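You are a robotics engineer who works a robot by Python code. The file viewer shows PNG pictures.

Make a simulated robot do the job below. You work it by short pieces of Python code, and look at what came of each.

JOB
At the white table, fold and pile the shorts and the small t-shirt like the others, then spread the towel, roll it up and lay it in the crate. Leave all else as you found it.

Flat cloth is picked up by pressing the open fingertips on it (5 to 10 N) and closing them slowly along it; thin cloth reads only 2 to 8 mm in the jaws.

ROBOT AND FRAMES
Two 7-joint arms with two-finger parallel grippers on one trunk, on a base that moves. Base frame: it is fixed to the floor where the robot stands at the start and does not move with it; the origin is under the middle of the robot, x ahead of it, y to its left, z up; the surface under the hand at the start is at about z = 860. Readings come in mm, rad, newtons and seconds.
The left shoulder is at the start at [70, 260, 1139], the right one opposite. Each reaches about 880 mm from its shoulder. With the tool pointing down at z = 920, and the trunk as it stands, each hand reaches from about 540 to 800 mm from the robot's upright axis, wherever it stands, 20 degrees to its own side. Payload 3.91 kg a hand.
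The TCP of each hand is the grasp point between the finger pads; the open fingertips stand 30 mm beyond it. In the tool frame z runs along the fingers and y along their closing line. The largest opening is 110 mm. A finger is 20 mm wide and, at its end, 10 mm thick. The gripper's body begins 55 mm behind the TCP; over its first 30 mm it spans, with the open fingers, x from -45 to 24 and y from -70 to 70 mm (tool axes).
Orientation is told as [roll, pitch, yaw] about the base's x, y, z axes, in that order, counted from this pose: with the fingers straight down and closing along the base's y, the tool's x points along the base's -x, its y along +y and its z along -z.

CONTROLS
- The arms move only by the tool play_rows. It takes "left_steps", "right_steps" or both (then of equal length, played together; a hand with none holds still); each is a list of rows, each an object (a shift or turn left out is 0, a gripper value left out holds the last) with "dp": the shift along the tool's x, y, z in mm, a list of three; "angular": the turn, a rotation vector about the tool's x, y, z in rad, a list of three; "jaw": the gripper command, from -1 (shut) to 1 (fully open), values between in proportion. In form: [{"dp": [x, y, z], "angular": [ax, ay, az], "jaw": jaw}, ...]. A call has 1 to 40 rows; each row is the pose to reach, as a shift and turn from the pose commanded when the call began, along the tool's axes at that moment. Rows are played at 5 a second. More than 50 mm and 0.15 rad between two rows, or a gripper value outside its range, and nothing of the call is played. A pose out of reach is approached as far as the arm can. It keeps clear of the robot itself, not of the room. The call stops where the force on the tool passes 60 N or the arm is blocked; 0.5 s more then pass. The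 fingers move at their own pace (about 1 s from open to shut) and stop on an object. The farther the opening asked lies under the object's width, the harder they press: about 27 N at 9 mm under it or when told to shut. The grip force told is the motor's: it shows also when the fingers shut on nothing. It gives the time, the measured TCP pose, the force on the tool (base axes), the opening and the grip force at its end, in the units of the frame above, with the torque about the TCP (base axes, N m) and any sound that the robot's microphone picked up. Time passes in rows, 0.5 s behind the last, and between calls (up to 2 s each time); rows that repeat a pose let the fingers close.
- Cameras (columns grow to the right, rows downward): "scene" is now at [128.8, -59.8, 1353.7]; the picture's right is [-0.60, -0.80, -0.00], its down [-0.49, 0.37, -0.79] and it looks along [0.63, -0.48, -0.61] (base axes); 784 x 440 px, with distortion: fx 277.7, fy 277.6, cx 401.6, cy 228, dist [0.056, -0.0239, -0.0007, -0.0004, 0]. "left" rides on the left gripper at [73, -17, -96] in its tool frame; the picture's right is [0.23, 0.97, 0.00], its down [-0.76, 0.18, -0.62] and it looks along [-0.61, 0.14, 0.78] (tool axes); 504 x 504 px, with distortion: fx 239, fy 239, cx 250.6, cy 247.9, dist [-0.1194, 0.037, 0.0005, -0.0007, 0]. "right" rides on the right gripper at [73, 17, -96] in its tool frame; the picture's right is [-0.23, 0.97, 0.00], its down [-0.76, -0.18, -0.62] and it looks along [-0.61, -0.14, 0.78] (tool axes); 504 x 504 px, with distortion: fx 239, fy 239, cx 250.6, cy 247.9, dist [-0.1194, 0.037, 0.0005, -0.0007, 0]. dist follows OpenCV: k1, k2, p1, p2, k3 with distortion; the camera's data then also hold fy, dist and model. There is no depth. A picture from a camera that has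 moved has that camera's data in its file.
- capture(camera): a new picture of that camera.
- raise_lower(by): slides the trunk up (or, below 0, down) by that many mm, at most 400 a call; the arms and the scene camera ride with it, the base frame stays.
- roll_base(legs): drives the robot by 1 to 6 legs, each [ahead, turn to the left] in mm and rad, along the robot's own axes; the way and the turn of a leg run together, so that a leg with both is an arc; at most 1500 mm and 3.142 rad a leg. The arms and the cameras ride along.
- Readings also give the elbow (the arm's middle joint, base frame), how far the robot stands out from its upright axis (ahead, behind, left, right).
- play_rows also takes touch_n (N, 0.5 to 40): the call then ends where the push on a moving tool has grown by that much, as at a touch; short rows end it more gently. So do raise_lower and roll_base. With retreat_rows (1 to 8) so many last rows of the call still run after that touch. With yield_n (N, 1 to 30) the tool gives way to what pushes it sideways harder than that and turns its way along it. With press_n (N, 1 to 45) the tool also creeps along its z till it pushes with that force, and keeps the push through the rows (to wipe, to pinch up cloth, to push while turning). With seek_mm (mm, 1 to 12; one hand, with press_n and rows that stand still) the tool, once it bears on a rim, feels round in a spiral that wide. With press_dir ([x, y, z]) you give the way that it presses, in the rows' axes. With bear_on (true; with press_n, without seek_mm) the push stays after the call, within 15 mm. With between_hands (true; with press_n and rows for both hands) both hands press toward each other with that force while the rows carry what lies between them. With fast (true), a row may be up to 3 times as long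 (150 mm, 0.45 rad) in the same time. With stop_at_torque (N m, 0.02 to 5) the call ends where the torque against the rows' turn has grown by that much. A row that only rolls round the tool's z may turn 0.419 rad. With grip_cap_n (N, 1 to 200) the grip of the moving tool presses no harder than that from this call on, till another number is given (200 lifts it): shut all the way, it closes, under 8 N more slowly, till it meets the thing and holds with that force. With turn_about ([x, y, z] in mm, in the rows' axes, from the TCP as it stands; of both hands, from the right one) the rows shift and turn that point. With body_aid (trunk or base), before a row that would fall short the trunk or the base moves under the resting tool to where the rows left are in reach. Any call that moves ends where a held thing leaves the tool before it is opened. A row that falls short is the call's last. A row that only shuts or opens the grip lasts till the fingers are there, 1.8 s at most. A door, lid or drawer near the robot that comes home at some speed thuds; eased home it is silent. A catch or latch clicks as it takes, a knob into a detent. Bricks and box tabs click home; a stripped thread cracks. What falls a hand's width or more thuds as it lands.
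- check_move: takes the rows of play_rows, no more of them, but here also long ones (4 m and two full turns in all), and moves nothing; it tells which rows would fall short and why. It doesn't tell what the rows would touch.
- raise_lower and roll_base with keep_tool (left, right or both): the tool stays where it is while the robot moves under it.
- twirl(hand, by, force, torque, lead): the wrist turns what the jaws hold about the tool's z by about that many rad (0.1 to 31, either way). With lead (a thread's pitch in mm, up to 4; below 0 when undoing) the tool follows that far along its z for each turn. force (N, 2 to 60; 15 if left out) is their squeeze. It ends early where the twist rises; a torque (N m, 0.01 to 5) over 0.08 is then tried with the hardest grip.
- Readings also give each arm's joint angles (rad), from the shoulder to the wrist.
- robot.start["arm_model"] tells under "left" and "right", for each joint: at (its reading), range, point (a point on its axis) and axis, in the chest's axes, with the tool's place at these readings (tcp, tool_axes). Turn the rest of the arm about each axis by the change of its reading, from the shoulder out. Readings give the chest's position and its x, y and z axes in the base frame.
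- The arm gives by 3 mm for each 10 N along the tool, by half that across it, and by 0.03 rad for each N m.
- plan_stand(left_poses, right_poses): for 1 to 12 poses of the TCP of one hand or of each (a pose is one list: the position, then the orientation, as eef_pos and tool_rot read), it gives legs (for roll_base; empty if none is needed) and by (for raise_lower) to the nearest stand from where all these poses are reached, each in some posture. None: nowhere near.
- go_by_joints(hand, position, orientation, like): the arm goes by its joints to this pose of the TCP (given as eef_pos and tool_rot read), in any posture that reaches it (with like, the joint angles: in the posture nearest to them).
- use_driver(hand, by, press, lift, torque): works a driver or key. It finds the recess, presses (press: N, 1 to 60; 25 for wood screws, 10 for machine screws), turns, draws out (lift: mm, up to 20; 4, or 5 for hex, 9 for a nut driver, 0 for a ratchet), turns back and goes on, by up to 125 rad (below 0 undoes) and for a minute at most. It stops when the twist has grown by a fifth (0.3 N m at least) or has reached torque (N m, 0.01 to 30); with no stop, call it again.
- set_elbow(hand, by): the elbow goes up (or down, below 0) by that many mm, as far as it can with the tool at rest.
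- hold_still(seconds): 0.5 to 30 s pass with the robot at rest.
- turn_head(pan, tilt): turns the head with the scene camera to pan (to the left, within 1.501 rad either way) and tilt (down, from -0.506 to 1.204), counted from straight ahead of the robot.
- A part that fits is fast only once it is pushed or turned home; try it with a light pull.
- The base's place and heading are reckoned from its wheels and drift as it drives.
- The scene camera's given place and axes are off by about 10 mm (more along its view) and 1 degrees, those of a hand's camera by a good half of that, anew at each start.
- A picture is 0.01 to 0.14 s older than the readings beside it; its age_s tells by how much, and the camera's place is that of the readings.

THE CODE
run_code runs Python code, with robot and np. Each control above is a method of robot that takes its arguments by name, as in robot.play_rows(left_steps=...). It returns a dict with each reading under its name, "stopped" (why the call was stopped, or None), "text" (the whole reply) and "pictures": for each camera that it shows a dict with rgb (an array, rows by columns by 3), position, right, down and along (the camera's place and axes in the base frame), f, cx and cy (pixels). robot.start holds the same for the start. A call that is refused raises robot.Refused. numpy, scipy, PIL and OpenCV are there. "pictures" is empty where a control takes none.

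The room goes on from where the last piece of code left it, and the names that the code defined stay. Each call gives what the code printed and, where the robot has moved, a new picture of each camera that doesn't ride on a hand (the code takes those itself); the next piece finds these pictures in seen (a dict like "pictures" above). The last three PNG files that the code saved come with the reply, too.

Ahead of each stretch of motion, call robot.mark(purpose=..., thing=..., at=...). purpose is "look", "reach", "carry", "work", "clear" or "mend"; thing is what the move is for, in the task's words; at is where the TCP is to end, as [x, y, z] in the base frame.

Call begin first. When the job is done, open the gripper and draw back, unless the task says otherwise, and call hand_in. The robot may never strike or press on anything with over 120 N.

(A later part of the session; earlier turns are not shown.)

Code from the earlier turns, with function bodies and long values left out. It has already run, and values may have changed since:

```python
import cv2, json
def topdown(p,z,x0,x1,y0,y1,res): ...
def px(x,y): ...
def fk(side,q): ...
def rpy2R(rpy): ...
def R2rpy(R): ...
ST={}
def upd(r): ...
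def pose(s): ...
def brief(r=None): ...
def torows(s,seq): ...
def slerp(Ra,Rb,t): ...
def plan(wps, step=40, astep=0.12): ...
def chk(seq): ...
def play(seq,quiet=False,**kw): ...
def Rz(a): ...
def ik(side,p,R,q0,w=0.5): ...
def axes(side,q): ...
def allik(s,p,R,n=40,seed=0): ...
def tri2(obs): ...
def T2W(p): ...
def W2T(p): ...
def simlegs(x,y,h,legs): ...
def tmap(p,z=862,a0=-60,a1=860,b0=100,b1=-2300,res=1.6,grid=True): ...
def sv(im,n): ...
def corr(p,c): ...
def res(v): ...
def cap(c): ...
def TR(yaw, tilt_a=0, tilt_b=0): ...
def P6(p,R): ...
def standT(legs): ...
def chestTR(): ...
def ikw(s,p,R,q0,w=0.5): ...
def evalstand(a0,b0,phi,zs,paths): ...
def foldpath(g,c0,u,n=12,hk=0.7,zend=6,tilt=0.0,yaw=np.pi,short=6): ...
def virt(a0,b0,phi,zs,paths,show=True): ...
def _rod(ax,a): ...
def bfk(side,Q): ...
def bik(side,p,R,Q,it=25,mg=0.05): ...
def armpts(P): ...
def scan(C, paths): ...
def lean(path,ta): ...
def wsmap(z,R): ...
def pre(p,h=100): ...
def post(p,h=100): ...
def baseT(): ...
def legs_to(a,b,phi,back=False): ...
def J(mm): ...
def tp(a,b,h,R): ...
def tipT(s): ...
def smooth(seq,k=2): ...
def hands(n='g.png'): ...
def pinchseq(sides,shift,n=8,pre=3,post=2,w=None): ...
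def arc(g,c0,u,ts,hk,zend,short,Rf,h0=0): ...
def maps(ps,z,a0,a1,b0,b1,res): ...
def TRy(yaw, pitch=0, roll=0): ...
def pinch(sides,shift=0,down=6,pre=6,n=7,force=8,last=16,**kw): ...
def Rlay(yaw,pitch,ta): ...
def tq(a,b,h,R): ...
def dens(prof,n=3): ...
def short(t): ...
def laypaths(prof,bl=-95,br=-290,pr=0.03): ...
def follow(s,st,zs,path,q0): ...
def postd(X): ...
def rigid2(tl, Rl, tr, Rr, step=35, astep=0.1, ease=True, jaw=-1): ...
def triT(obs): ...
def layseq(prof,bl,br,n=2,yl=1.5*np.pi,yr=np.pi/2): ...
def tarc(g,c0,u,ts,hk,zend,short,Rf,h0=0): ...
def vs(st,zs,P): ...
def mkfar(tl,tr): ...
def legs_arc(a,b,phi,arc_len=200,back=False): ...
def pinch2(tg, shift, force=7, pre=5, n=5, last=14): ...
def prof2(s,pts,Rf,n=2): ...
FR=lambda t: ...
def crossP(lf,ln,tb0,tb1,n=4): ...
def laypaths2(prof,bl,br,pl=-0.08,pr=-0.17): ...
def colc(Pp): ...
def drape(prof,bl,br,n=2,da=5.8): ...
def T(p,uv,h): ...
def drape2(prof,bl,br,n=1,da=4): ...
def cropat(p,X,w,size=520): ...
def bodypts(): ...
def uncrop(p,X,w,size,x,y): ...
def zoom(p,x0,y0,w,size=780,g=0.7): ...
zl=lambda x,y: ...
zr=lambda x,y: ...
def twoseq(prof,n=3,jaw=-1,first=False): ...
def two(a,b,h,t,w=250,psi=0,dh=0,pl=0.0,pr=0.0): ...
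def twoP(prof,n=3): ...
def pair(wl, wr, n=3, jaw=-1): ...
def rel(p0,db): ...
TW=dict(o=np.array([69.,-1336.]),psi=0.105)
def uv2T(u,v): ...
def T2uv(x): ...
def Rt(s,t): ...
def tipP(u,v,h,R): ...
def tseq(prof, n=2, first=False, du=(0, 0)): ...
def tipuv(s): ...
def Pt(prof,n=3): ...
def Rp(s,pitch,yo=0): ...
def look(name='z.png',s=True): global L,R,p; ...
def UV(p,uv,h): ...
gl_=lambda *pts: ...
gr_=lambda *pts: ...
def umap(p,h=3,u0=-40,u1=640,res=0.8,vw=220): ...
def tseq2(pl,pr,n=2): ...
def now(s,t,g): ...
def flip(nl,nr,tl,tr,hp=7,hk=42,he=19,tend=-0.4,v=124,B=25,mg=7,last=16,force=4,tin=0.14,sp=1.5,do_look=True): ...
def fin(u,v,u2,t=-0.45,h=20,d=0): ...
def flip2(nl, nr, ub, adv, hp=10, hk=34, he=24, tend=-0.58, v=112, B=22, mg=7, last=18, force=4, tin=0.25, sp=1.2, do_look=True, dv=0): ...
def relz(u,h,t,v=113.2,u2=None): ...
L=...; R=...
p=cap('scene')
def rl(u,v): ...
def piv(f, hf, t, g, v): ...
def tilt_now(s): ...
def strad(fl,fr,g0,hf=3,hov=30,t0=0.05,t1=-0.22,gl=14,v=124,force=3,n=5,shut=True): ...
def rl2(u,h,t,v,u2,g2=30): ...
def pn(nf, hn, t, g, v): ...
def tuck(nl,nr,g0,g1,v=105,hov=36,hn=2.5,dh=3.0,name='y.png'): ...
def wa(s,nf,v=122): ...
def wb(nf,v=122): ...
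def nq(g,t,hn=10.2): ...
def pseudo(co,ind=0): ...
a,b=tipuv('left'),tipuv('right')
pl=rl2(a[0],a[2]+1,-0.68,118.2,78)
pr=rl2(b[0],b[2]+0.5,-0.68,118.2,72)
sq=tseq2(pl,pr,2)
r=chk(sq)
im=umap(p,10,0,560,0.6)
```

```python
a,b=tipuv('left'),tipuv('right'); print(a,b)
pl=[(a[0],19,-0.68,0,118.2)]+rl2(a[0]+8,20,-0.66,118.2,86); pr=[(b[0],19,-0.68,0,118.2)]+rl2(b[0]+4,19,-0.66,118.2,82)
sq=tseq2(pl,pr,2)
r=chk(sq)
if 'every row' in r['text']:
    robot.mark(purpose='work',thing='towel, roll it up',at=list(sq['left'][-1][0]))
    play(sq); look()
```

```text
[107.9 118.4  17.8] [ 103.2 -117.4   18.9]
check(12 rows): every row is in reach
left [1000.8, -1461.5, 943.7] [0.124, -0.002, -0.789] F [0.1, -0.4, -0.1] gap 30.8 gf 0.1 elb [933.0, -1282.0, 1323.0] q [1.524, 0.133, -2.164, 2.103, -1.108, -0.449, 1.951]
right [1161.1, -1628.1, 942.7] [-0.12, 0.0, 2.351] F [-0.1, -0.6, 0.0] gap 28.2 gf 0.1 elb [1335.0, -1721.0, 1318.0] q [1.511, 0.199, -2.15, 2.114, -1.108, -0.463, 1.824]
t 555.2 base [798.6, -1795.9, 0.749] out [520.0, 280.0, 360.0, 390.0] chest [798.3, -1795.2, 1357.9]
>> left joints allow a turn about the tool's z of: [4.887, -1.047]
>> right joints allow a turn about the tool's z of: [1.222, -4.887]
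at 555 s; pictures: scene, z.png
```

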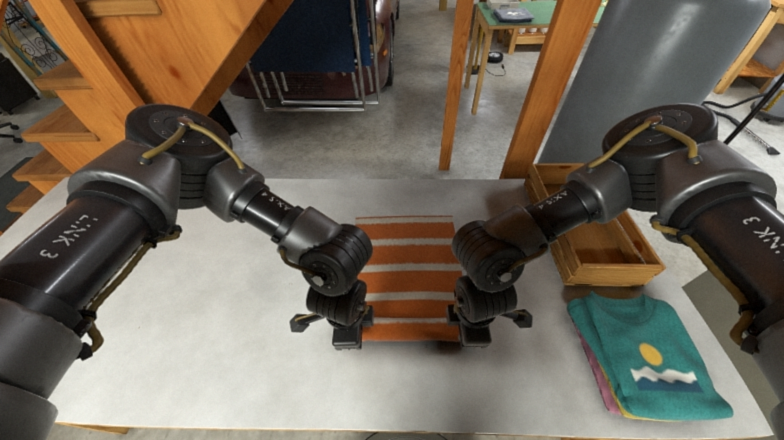

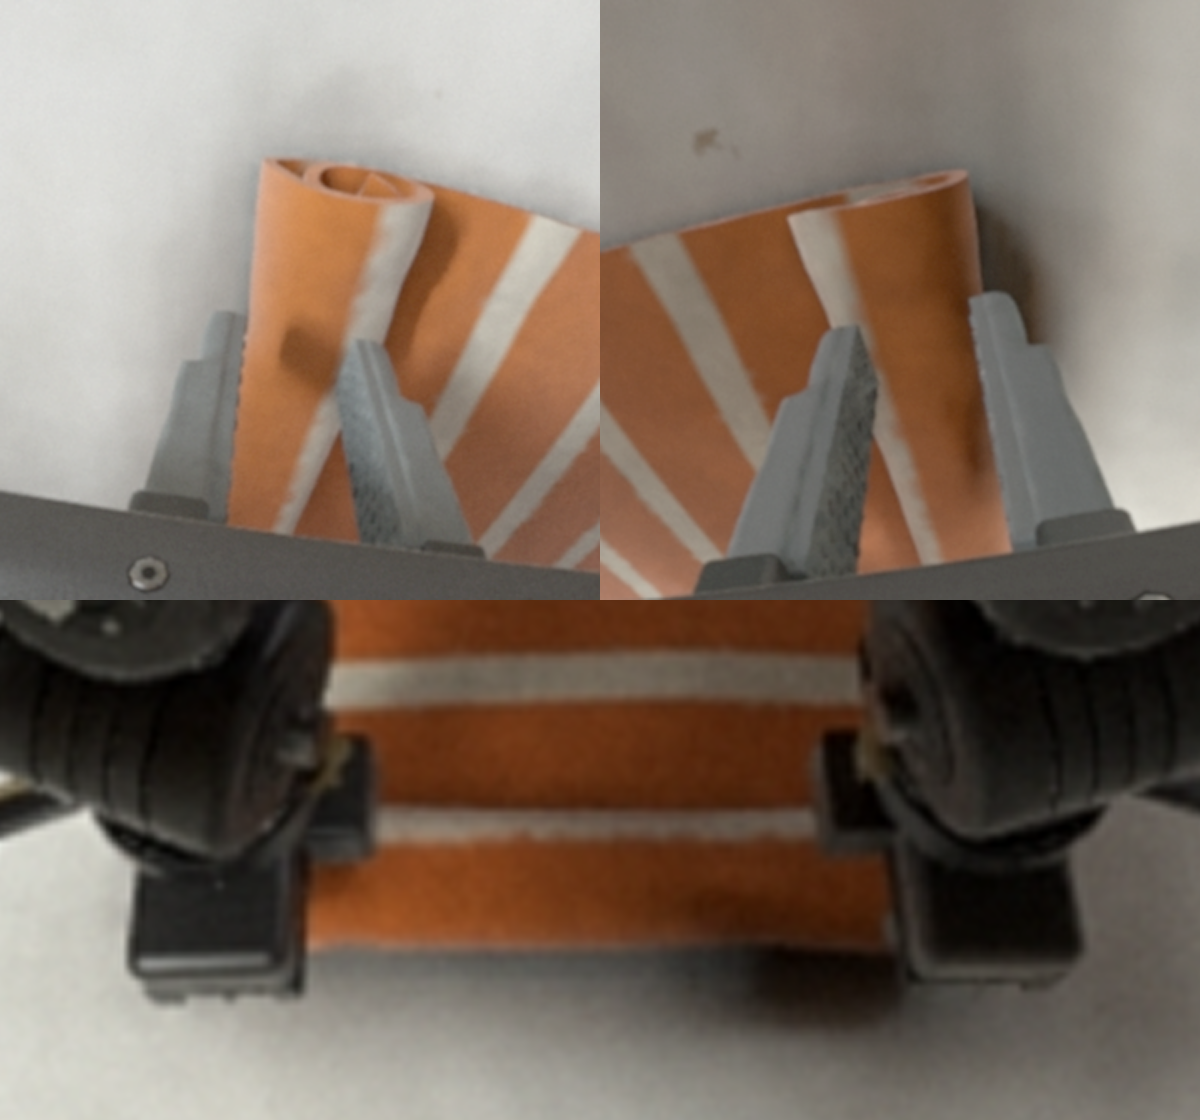

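```python
print('L near',UV(L,gl_((262,163),(250,305),(231,500)),10),'far',UV(L,gl_((433,195),(388,335),(292,530)),16))
print('R near',UV(R,gr_((968,173),(980,288),(1008,540)),10),'far',UV(R,gr_((789,216),(833,325),(922,560)),16))
print('L side',UV(L,gl_((262,163),(480,203),(590,230)),3),'R side',UV(R,gr_((968,173),(760,210),(620,245)),3))
im=umap(p,10,0,560,0.6); sv(im,'m.png')
sv(np.hstack([zoom(L,215,95,140,600),zoom(R,160,100,140,600)]),'y.png')
```

```text
L near [[75.0, 159.0], [81.0, 107.0], [93.0, -8.0]] far [[134.0, 163.0], [139.0, 107.0], [130.0, -24.0]]
R near [[61.0, -148.0], [64.0, -109.0], [73.0, 40.0]] far [[120.0, -149.0], [120.0, -107.0], [123.0, 47.0]]
L side [[75.0, 158.0], [161.0, 163.0], [216.0, 165.0]] R side [[61.0, -147.0], [136.0, -151.0], [200.0, -153.0]]
at 555 s; pictures: m.png, y.png
```

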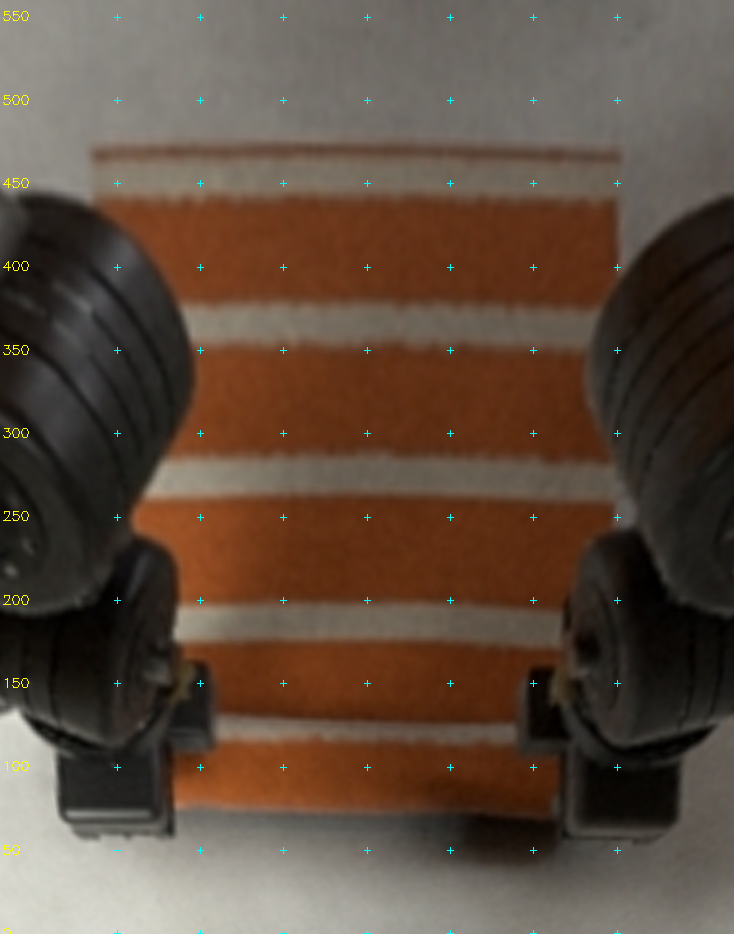

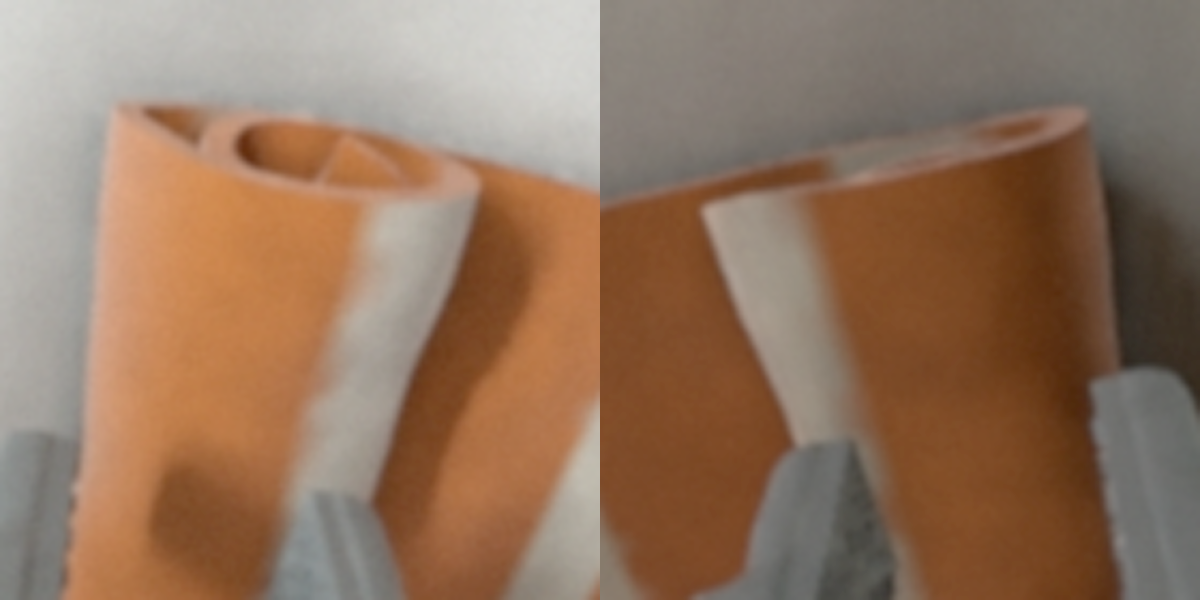

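```python
flip2(75,66,(32,24),(76,78),hp=11,hk=44,he=22,tend=-0.66,v=117,B=22,tin=0.25,force=4)
```

```text
check(24 rows): every row is in reach
left [1004.1, -1456.4, 906.3] [0.251, -0.002, -0.792] F [-0.9, -1.4, 2.0] gap 5.1 gf 15.0 elb [938.0, -1295.0, 1286.0] q [1.428, 0.094, -2.231, 2.046, -1.114, -0.654, 1.962]
right [1161.3, -1630.0, 906.6] [-0.251, 0.002, 2.353] F [-1.5, -1.7, 4.0] gap 7.3 gf 16.2 elb [1322.0, -1713.0, 1283.0] q [1.419, 0.157, -2.229, 2.082, -1.101, -0.693, 1.857]
t 558.6 base [798.6, -1795.9, 0.749] out [520.0, 280.0, 350.0, 370.0] chest [797.9, -1795.5, 1358.4]
>> left joints allow a turn about the tool's z of: [5.061, -1.047]
>> right joints allow a turn about the tool's z of: [1.222, -4.887]
[ 94.8 116.6  15.2] [  84.  -117.3   15.5]
left [1031.0, -1427.2, 907.2] [-0.67, 0.0, -0.791] F [0.0, 0.0, 2.7] gap 4.2 gf 27.0 elb [950.0, -1311.0, 1275.0] q [1.401, 0.042, -2.232, 1.189, -1.136, 0.702, 1.166]
right [1193.1, -1598.5, 907.5] [0.667, 0.004, 2.347] F [0.2, 0.9, 4.2] gap 4.8 gf 27.2 elb [1291.0, -1679.0, 1276.0] q [1.405, 0.035, -2.251, 1.173, -1.175, 0.7, 1.079]
t 562.6 base [798.6, -1795.9, 0.749] out [600.0, 280.0, 330.0, 330.0] chest [798.4, -1794.7, 1357.9]
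>> left joints allow a turn about the tool's z of: [4.363, -1.92]
>> right joints allow a turn about the tool's z of: [2.094, -4.363]
at 563 s; pictures: scene, y.png, z.png
```

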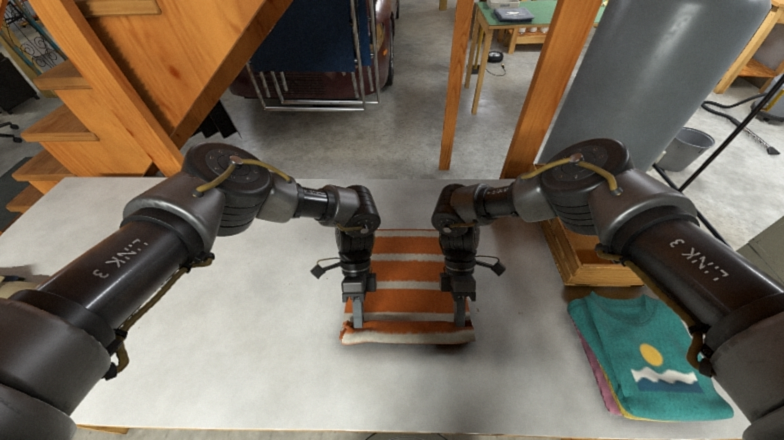

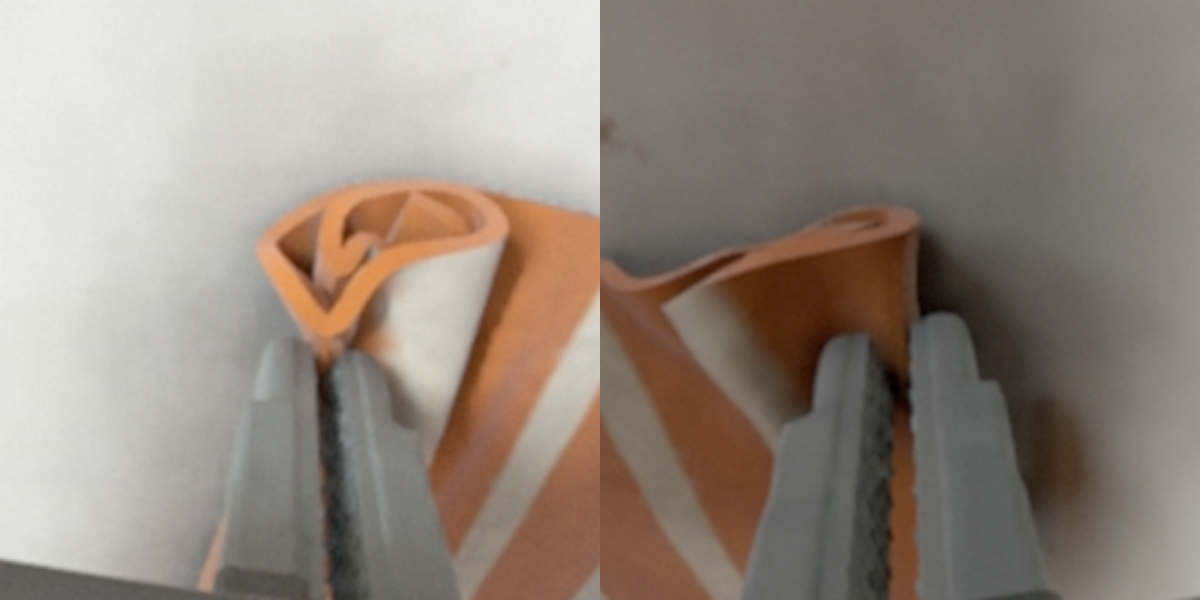

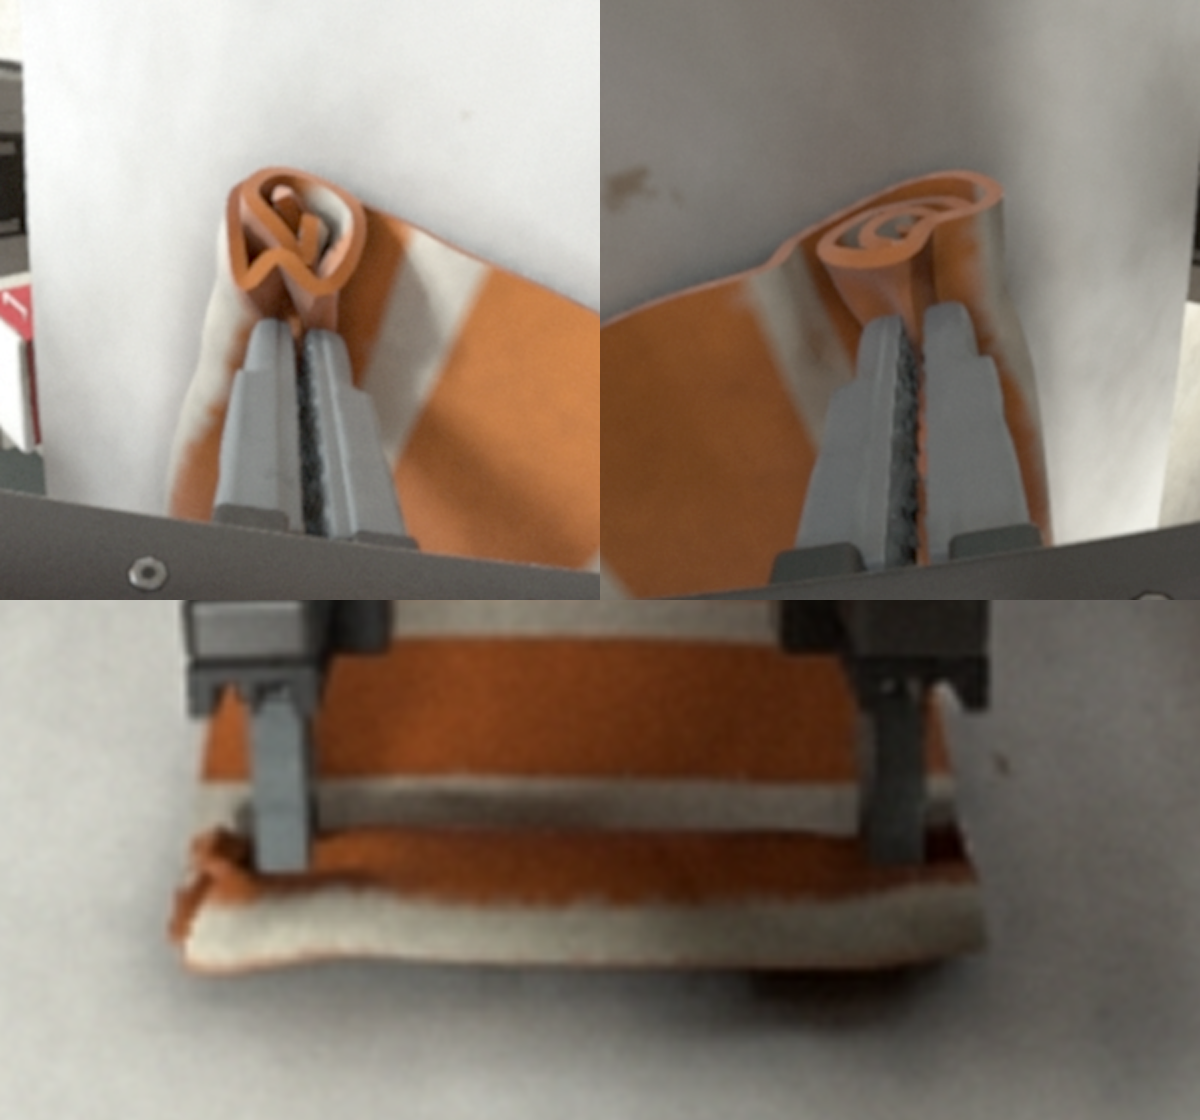

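```python
a,b=tipuv('left'),tipuv('right'); print(a,b)
pl=[(a[0],22,-0.66,0,118.2)]+rl2(a[0]+8,23,-0.66,118.2,84); pr=[(b[0],22,-0.66,0,118.2)]+rl2(b[0]+4,22,-0.66,118.2,76)
sq=tseq2(pl,pr,2)
r=chk(sq)
if 'every row' in r['text']:
    robot.mark(purpose='work',thing='towel, roll it up',at=list(sq['left'][-1][0]))
    play(sq); look()
```

```text
[108.4 118.5  21.7] [ 102.7 -117.3   21.9]
check(12 rows): every row is in reach
left [999.9, -1463.2, 946.0] [0.122, 0.0, -0.782] F [-0.6, -0.4, 0.0] gap 30.6 gf 0.0 elb [935.0, -1284.0, 1325.0] q [1.527, 0.126, -2.164, 2.112, -1.114, -0.447, 1.974]
right [1157.9, -1631.8, 944.0] [-0.126, -0.005, 2.358] F [0.2, -0.5, -0.2] gap 30.8 gf 0.0 elb [1333.0, -1718.0, 1323.0] q [1.522, 0.19, -2.176, 2.136, -1.086, -0.48, 1.84]
t 566.2 base [798.6, -1795.9, 0.749] out [520.0, 280.0, 360.0, 380.0] chest [798.9, -1794.7, 1359.1]
>> left joints allow a turn about the tool's z of: [5.061, -1.047]
>> right joints allow a turn about the tool's z of: [1.222, -4.887]
at 566 s; pictures: scene, z.png
```

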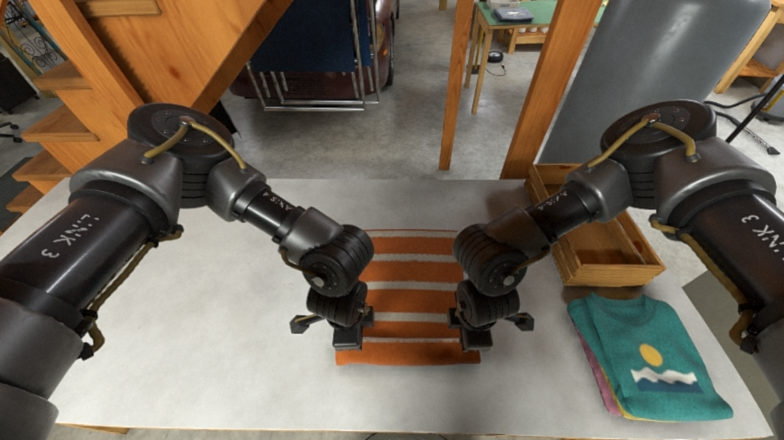

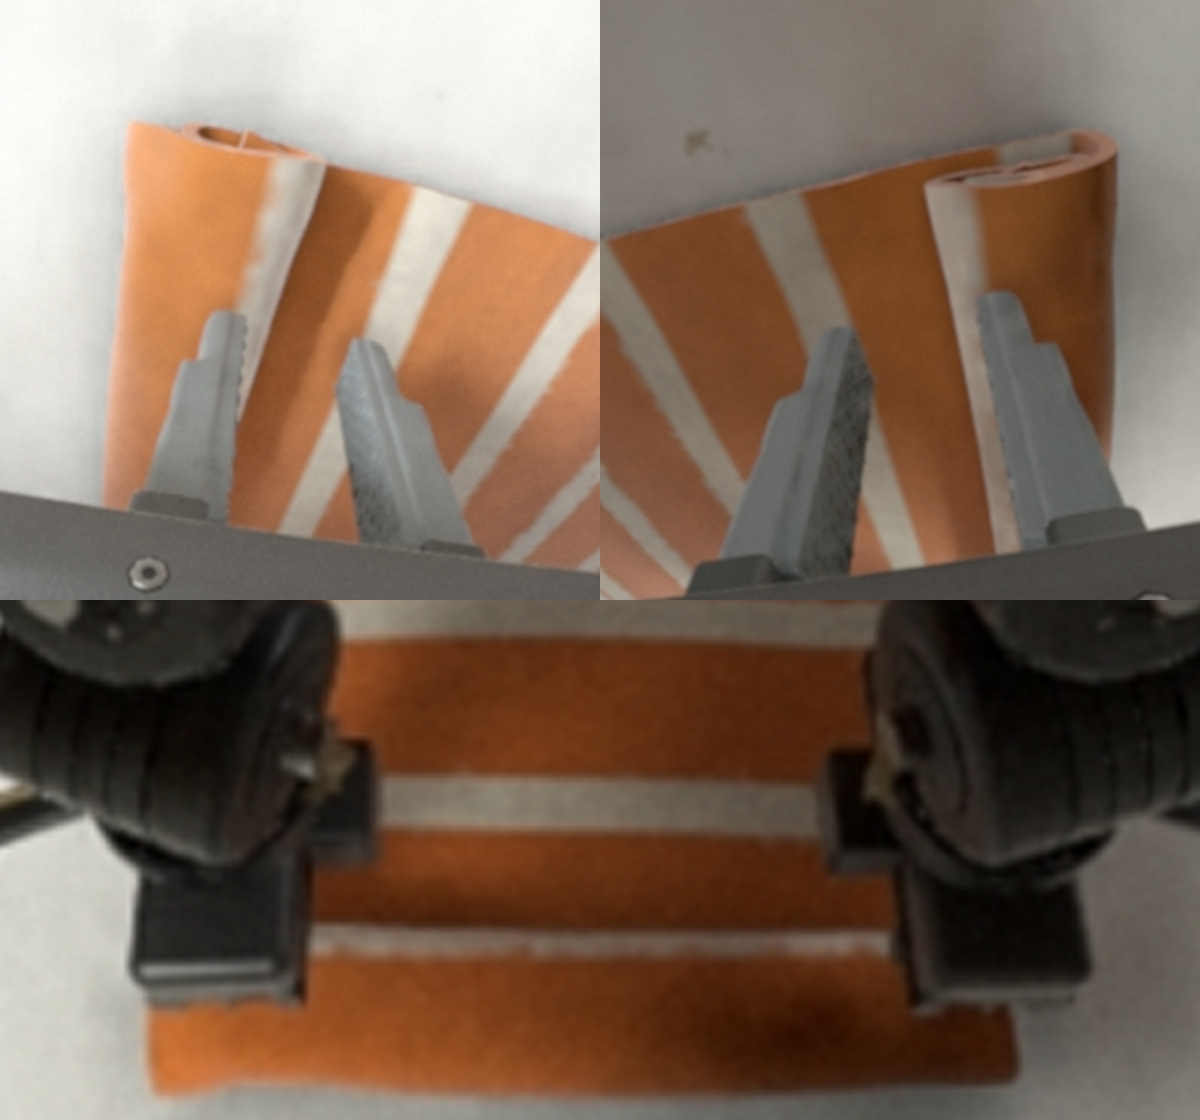

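```python
print('L near',UV(L,gl_((129,125),(123,280),(105,480)),10),'far',UV(L,gl_((326,162),(278,290),(243,410)),16))
print('R near',UV(R,gr_((1116,150),(1114,300),(1110,440)),10),'far',UV(R,gr_((925,187),(950,310),(998,550)),16))
print('L side',UV(L,gl_((200,122),(440,193),(590,238)),3),'R side',UV(R,gr_((1070,130),(780,195),(620,235)),3))
im=umap(p,12,-20,460,0.5); sv(im,'m.png')
sv(np.hstack([zoom(L,155,70,140,600),zoom(R,230,70,140,600)]),'y.png')
```

```text
L near [[29.0, 161.0], [30.0, 108.0], [25.0, -2.0]] far [[92.0, 164.0], [87.0, 116.0], [85.0, 57.0]]
R near [[12.0, -147.0], [13.0, -96.0], [14.0, -28.0]] far [[70.0, -148.0], [71.0, -105.0], [73.0, 43.0]]
L side [[51.0, 165.0], [142.0, 162.0], [218.0, 162.0]] R side [[24.0, -153.0], [123.0, -153.0], [195.0, -155.0]]
at 566 s; pictures: m.png, y.png
```

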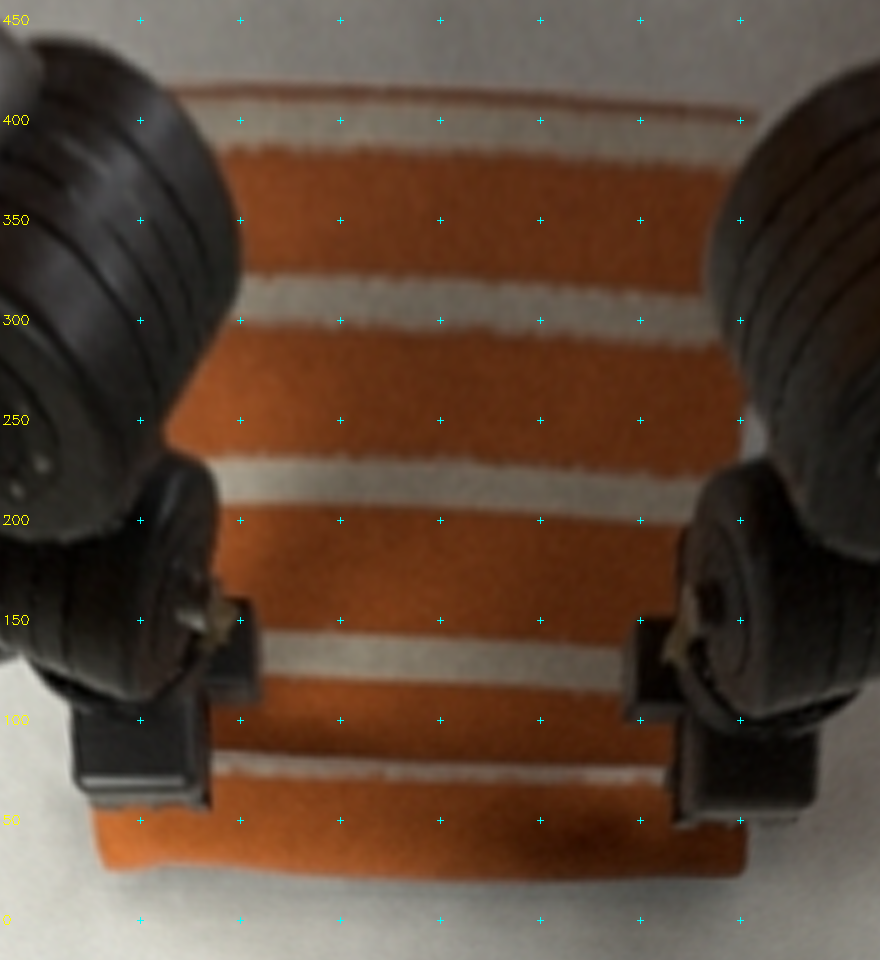

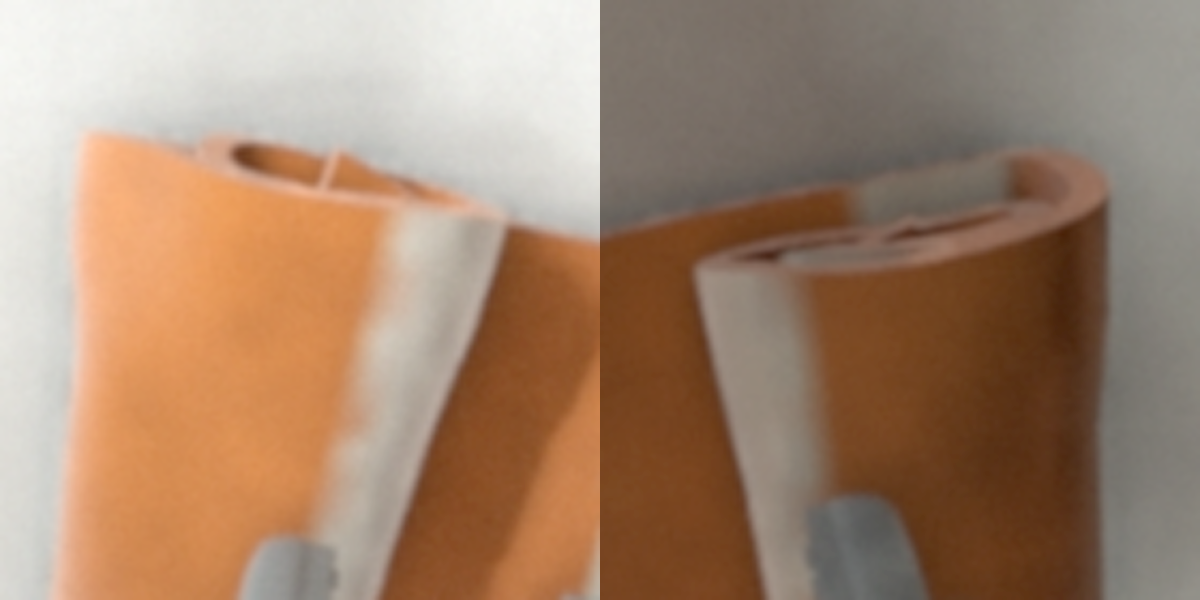

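```python
def flip3(nl,nr,w,th,drag=(0,0),v=117,B=22,mg=7,tin=0.3,tend=-0.68,hp=None,force=4,last=18,sp=1.2,be=10,phi_end=168,dh=0):
    g0=B+mg; ul,ur=nl-mg+g0/2,nr-mg+g0/2; hp=th*0.55 if hp is None else hp
    def app(s,u):
        u0,h0,_,_,v0=now(s,0,0); t0=tilt_now(s)
        return [(u0,h0,t0,ST[s+'_finger_gap'],v0),(u+0.2*(u0-u),max(h0-8,th+18),0.5*(t0+tin),g0,v),(u,th+9,tin,g0,v),(u,hp+5,tin,g0,v)]
    def car(n,u0,h0,d):
        r=th/2+2; rho=w-th/2-be; n=n-d; c0=n+w-th/2
        W=[(u0,h0,tin,0,v)]
        if d>6: W+=[(u0-0.55*d,h0+6,tin,0,v+sp/2)]
        for ph,x in zip(np.radians([20,45,68,90,118,145,phi_end]),[0.08,0.3,0.52,0.7,0.88,0.97,1]):
            W.append((c0+r*ph-rho*np.cos(ph),r+rho*np.sin(ph)+dh*np.sin(ph),tin+(tend-tin)*x,0,v+sp))
        return W
    sq=tseq2(app('left',ul),app('right',ur),2)
    s2=tseq2(car(nl,nl+B-3,hp+3,drag[0]),car(nr,nr+B-3,hp+3,drag[1]),2)
    if 'every row' not in chk({s:sq[s]+s2[s] for s in sq})['text']: return
    print(np.round(car(nl,nl+B-3,hp+3,drag[0]),1)[:,:3].tolist())
    robot.mark(purpose='reach',thing='towel roll, near edge',at=list(sq['left'][-1][0]))
    play(sq,quiet=True)
    pinch2({'left':(*uv2T(ul,v),hp),'right':(*uv2T(ur,-v),hp)},{'left':1,'right':-1},force=force,pre=1,n=3,last=last)
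    a_,b_=tipuv('left'),tipuv('right'); print(a_,b_)
    La,Ra=cap('left'),cap('right'); sv(np.hstack([zoom(La,130,65,240,600),zoom(Ra,130,65,240,600)]),'y.png')
    if min(ST['left_finger_gap'],ST['right_finger_gap'])<3.5: print('missed'); return
    s2=tseq2(car(nl,a_[0],a_[2],drag[0]),car(nr,b_[0],b_[2],drag[1]),2)
    robot.mark(purpose='work',thing='towel, roll it up',at=list(s2['left'][-1][0]))
    play(s2); TW['u']=tipuv('left')[0]-20; look(); print(tipuv('left'),tipuv('right'))
flip3(25,16,58,20,drag=(18,10),tin=0.28)
```

```text
check(22 rows): every row is in reach
[[44.0, 14.0, 0.3], [34.1, 20.0, 0.3], [23.5, 25.0, 0.2], [37.6, 38.9, -0.0], [55.0, 47.2, -0.2], [73.8, 50.0, -0.4], [97.6, 45.6, -0.6], [116.5, 33.8, -0.7], [127.4, 19.9, -0.7]]
left [967.6, -1492.6, 906.8] [0.284, 0.004, -0.791] F [-0.3, -1.4, 1.6] gap 4.4 gf 19.6 elb [970.0, -1337.0, 1271.0] q [1.391, -0.047, -2.306, 2.173, -1.258, -0.766, 2.307]
right [1125.2, -1665.6, 907.5] [-0.279, 0.002, 2.355] F [-1.4, -0.6, 3.3] gap 6.6 gf 18.9 elb [1289.0, -1679.0, 1269.0] q [1.388, 0.03, -2.314, 2.217, -1.23, -0.819, 2.185]
t 570.4 base [798.6, -1795.9, 0.749] out [510.0, 280.0, 330.0, 330.0] chest [797.9, -1795.9, 1359.1]
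>> left joints allow a turn about the tool's z of: [5.236, -0.698]
>> right joints allow a turn about the tool's z of: [0.698, -5.236]
[ 44.3 116.8  16. ] [  34.1 -117.1   16.6]
left [1045.6, -1412.8, 905.0] [-0.681, 0.002, -0.789] F [0.3, -1.0, 0.6] gap 4.4 gf 19.1 elb [965.0, -1330.0, 1273.0] q [1.398, -0.024, -2.32, 1.038, -1.136, 0.822, 1.084]
right [1210.8, -1582.3, 903.9] [0.681, -0.002, 2.356] F [-0.4, 0.7, 0.8] gap 5.9 gf 16.3 elb [1267.0, -1658.0, 1273.0] q [1.4, -0.054, -2.377, 0.99, -1.161, 0.855, 0.976]
t 574.1 base [798.6, -1795.9, 0.749] out [630.0, 280.0, 330.0, 320.0] chest [798.4, -1795.2, 1358.8]
>> left joints allow a turn about the tool's z of: [4.363, -2.094]
>> right joints allow a turn about the tool's z of: [2.269, -4.189]
[128.6 118.4  19.7] [ 126.4 -118.3   18.6]
at 574 s; pictures: scene, y.png, z.png
```

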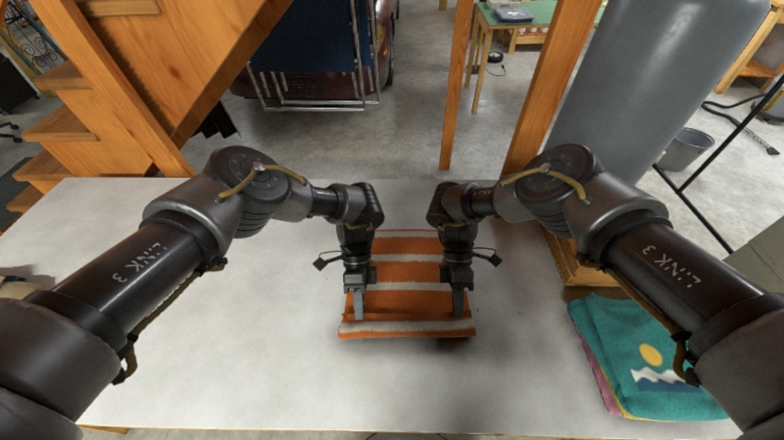

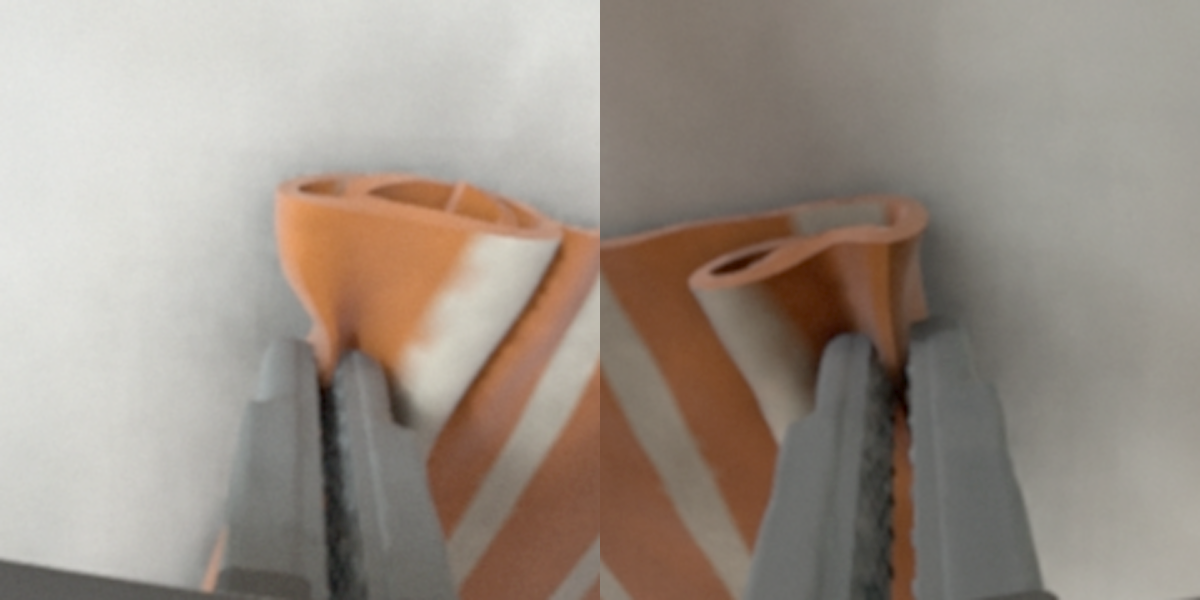

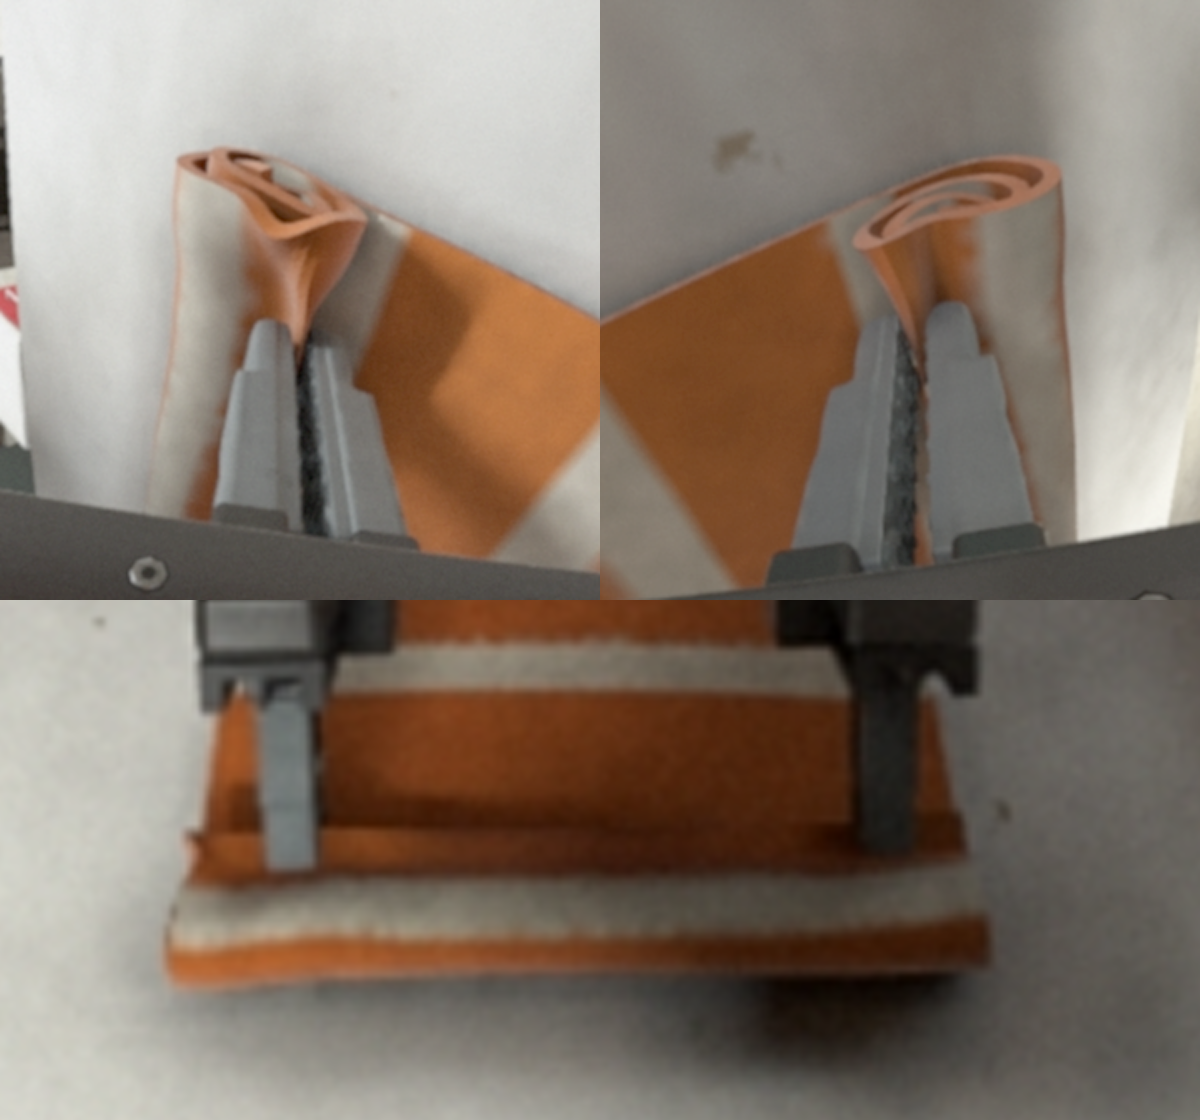

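```python
print('L near',UV(L,gl_((177,165),(175,330),(150,500)),10),'R near',UV(R,gr_((1062,170),(1066,330),(1076,520)),10))
def rl3(u,h,t,v,u2,th=24,g2=30): return [(u,h,t,0,v),(u+1,h,t*0.85,0,v),(u+6,h+1,t*0.6,16,v),(u+11,h+2,t*0.3,27,v),(u+12,th+16,0,30,v),(u2,th+32,0.14,g2,v-1)]
a,b=tipuv('left'),tipuv('right')
sq=tseq2(rl3(a[0],a[2],-0.68,118.2,94),rl3(b[0],b[2]+1,-0.68,118.2,88),2)
r=chk(sq)
if 'every row' in r['text']:
    robot.mark(purpose='work',thing='towel, roll it up',at=list(sq['left'][-1][0]))
    play(sq); look()
```

```text
L near [[65.0, 154.0], [74.0, 92.0], [69.0, -18.0]] R near [[43.0, -141.0], [48.0, -78.0], [47.0, 50.0]]
check(10 rows): every row is in reach
left [1004.4, -1454.7, 947.7] [0.141, -0.002, -0.789] F [-0.2, -0.6, 0.1] gap 29.7 gf 0.1 elb [931.0, -1280.0, 1326.0] q [1.531, 0.141, -2.159, 2.103, -1.117, -0.457, 1.946]
right [1166.5, -1624.2, 947.9] [-0.141, -0.002, 2.347] F [-0.1, -0.6, -0.2] gap 29.7 gf 0.1 elb [1335.0, -1720.0, 1327.0] q [1.532, 0.197, -2.162, 2.119, -1.096, -0.469, 1.831]
t 577.5 base [798.6, -1795.9, 0.749] out [520.0, 280.0, 370.0, 390.0] chest [798.3, -1795.0, 1358.3]
>> left joints allow a turn about the tool's z of: [4.887, -1.047]
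>> right joints allow a turn about the tool's z of: [1.222, -4.887]
at 578 s; pictures: scene, z.png
```

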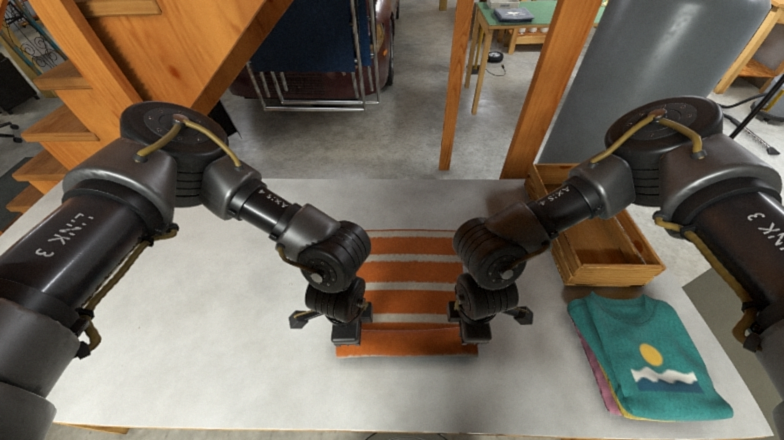

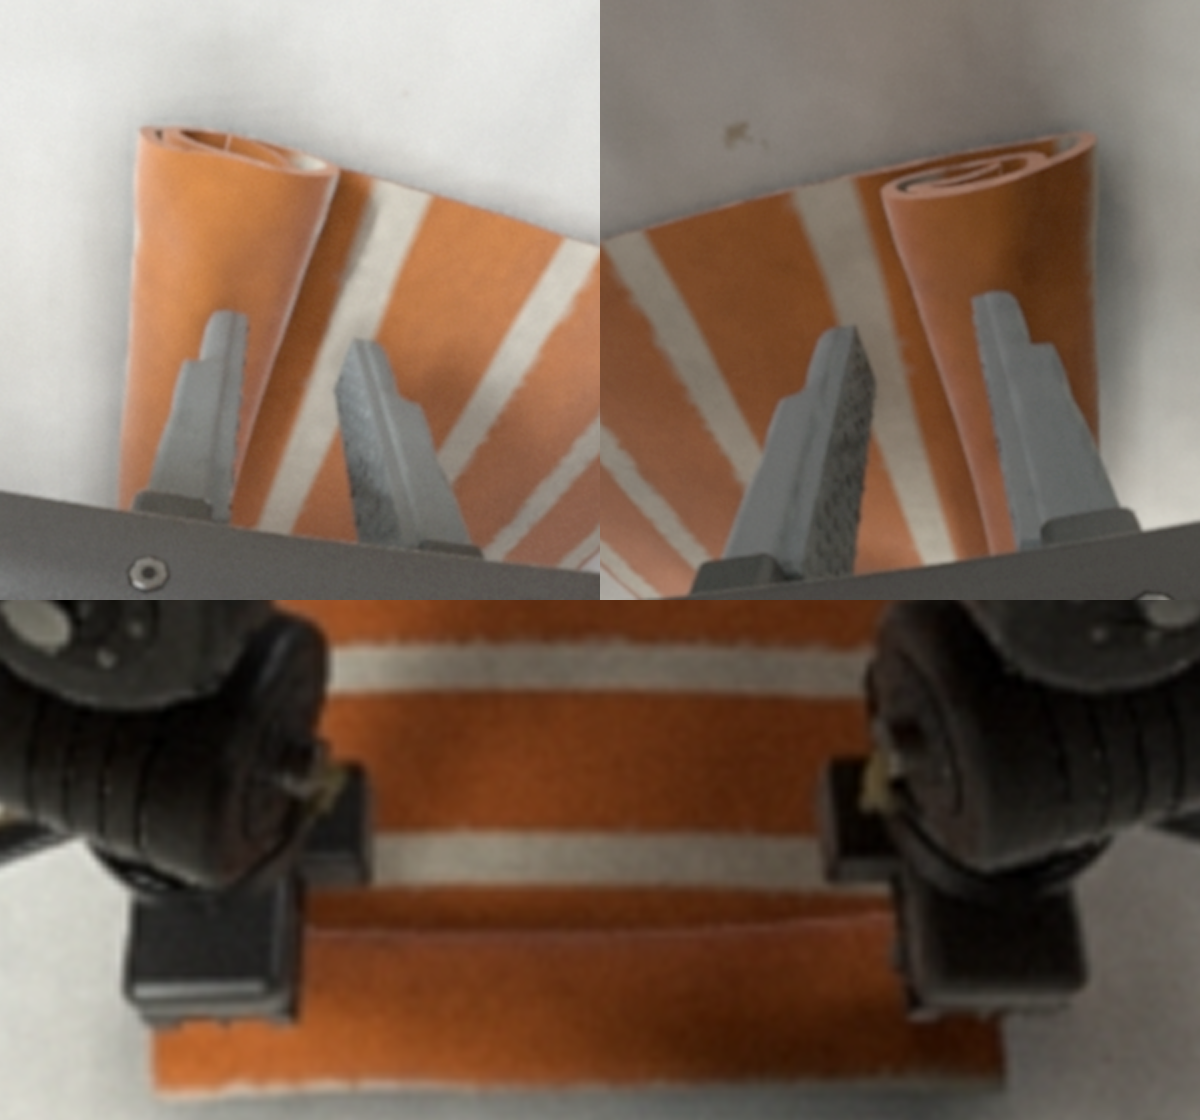

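```python
print('L near',UV(L,gl_((141,130),(131,300),(119,490)),11),'far',UV(L,gl_((337,175),(287,290),(243,450)),16))
print('R near',UV(R,gr_((1094,137),(1096,300),(1099,430)),11),'far',UV(R,gr_((883,193),(922,310),(990,550)),16))
print('L side',UV(L,gl_((200,130),(440,200),(590,243)),3),'R side',UV(R,gr_((1070,133),(780,193),(620,233)),3))
im=umap(p,12,-20,460,0.5); sv(im,'m.png')
def avg(cam,n=6):
    q=[cap(cam) for _ in range(n)]; o=dict(q[0]); o['rgb']=np.mean([x['rgb'] for x in q],0).astype('uint8'); return o
def endz(p,x0,y0,w=125,h=55,k=9):
    im=cv2.resize(p['rgb'][y0:y0+h,x0:x0+w],(w*k,int(h*k*1.3)),interpolation=cv2.INTER_CUBIC).astype(float)
    im=im+0.9*(im-cv2.GaussianBlur(im,(0,0),9)); return (255*(np.clip(im,0,255)/255.)**0.7).astype('uint8')
La,Ra=avg('left'),avg('right')
sv(np.vstack([endz(La,168,92),endz(Ra,222,96)]),'y.png')
```

```text
L near [[44.0, 163.0], [44.0, 103.0], [42.0, -6.0]] far [[109.0, 163.0], [102.0, 119.0], [101.0, 33.0]]
R near [[30.0, -151.0], [32.0, -97.0], [32.0, -33.0]] far [[97.0, -149.0], [94.0, -106.0], [93.0, 47.0]]
L side [[62.0, 166.0], [156.0, 161.0], [235.0, 161.0]] R side [[36.0, -152.0], [137.0, -155.0], [212.0, -157.0]]
at 578 s; pictures: m.png, y.png
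```

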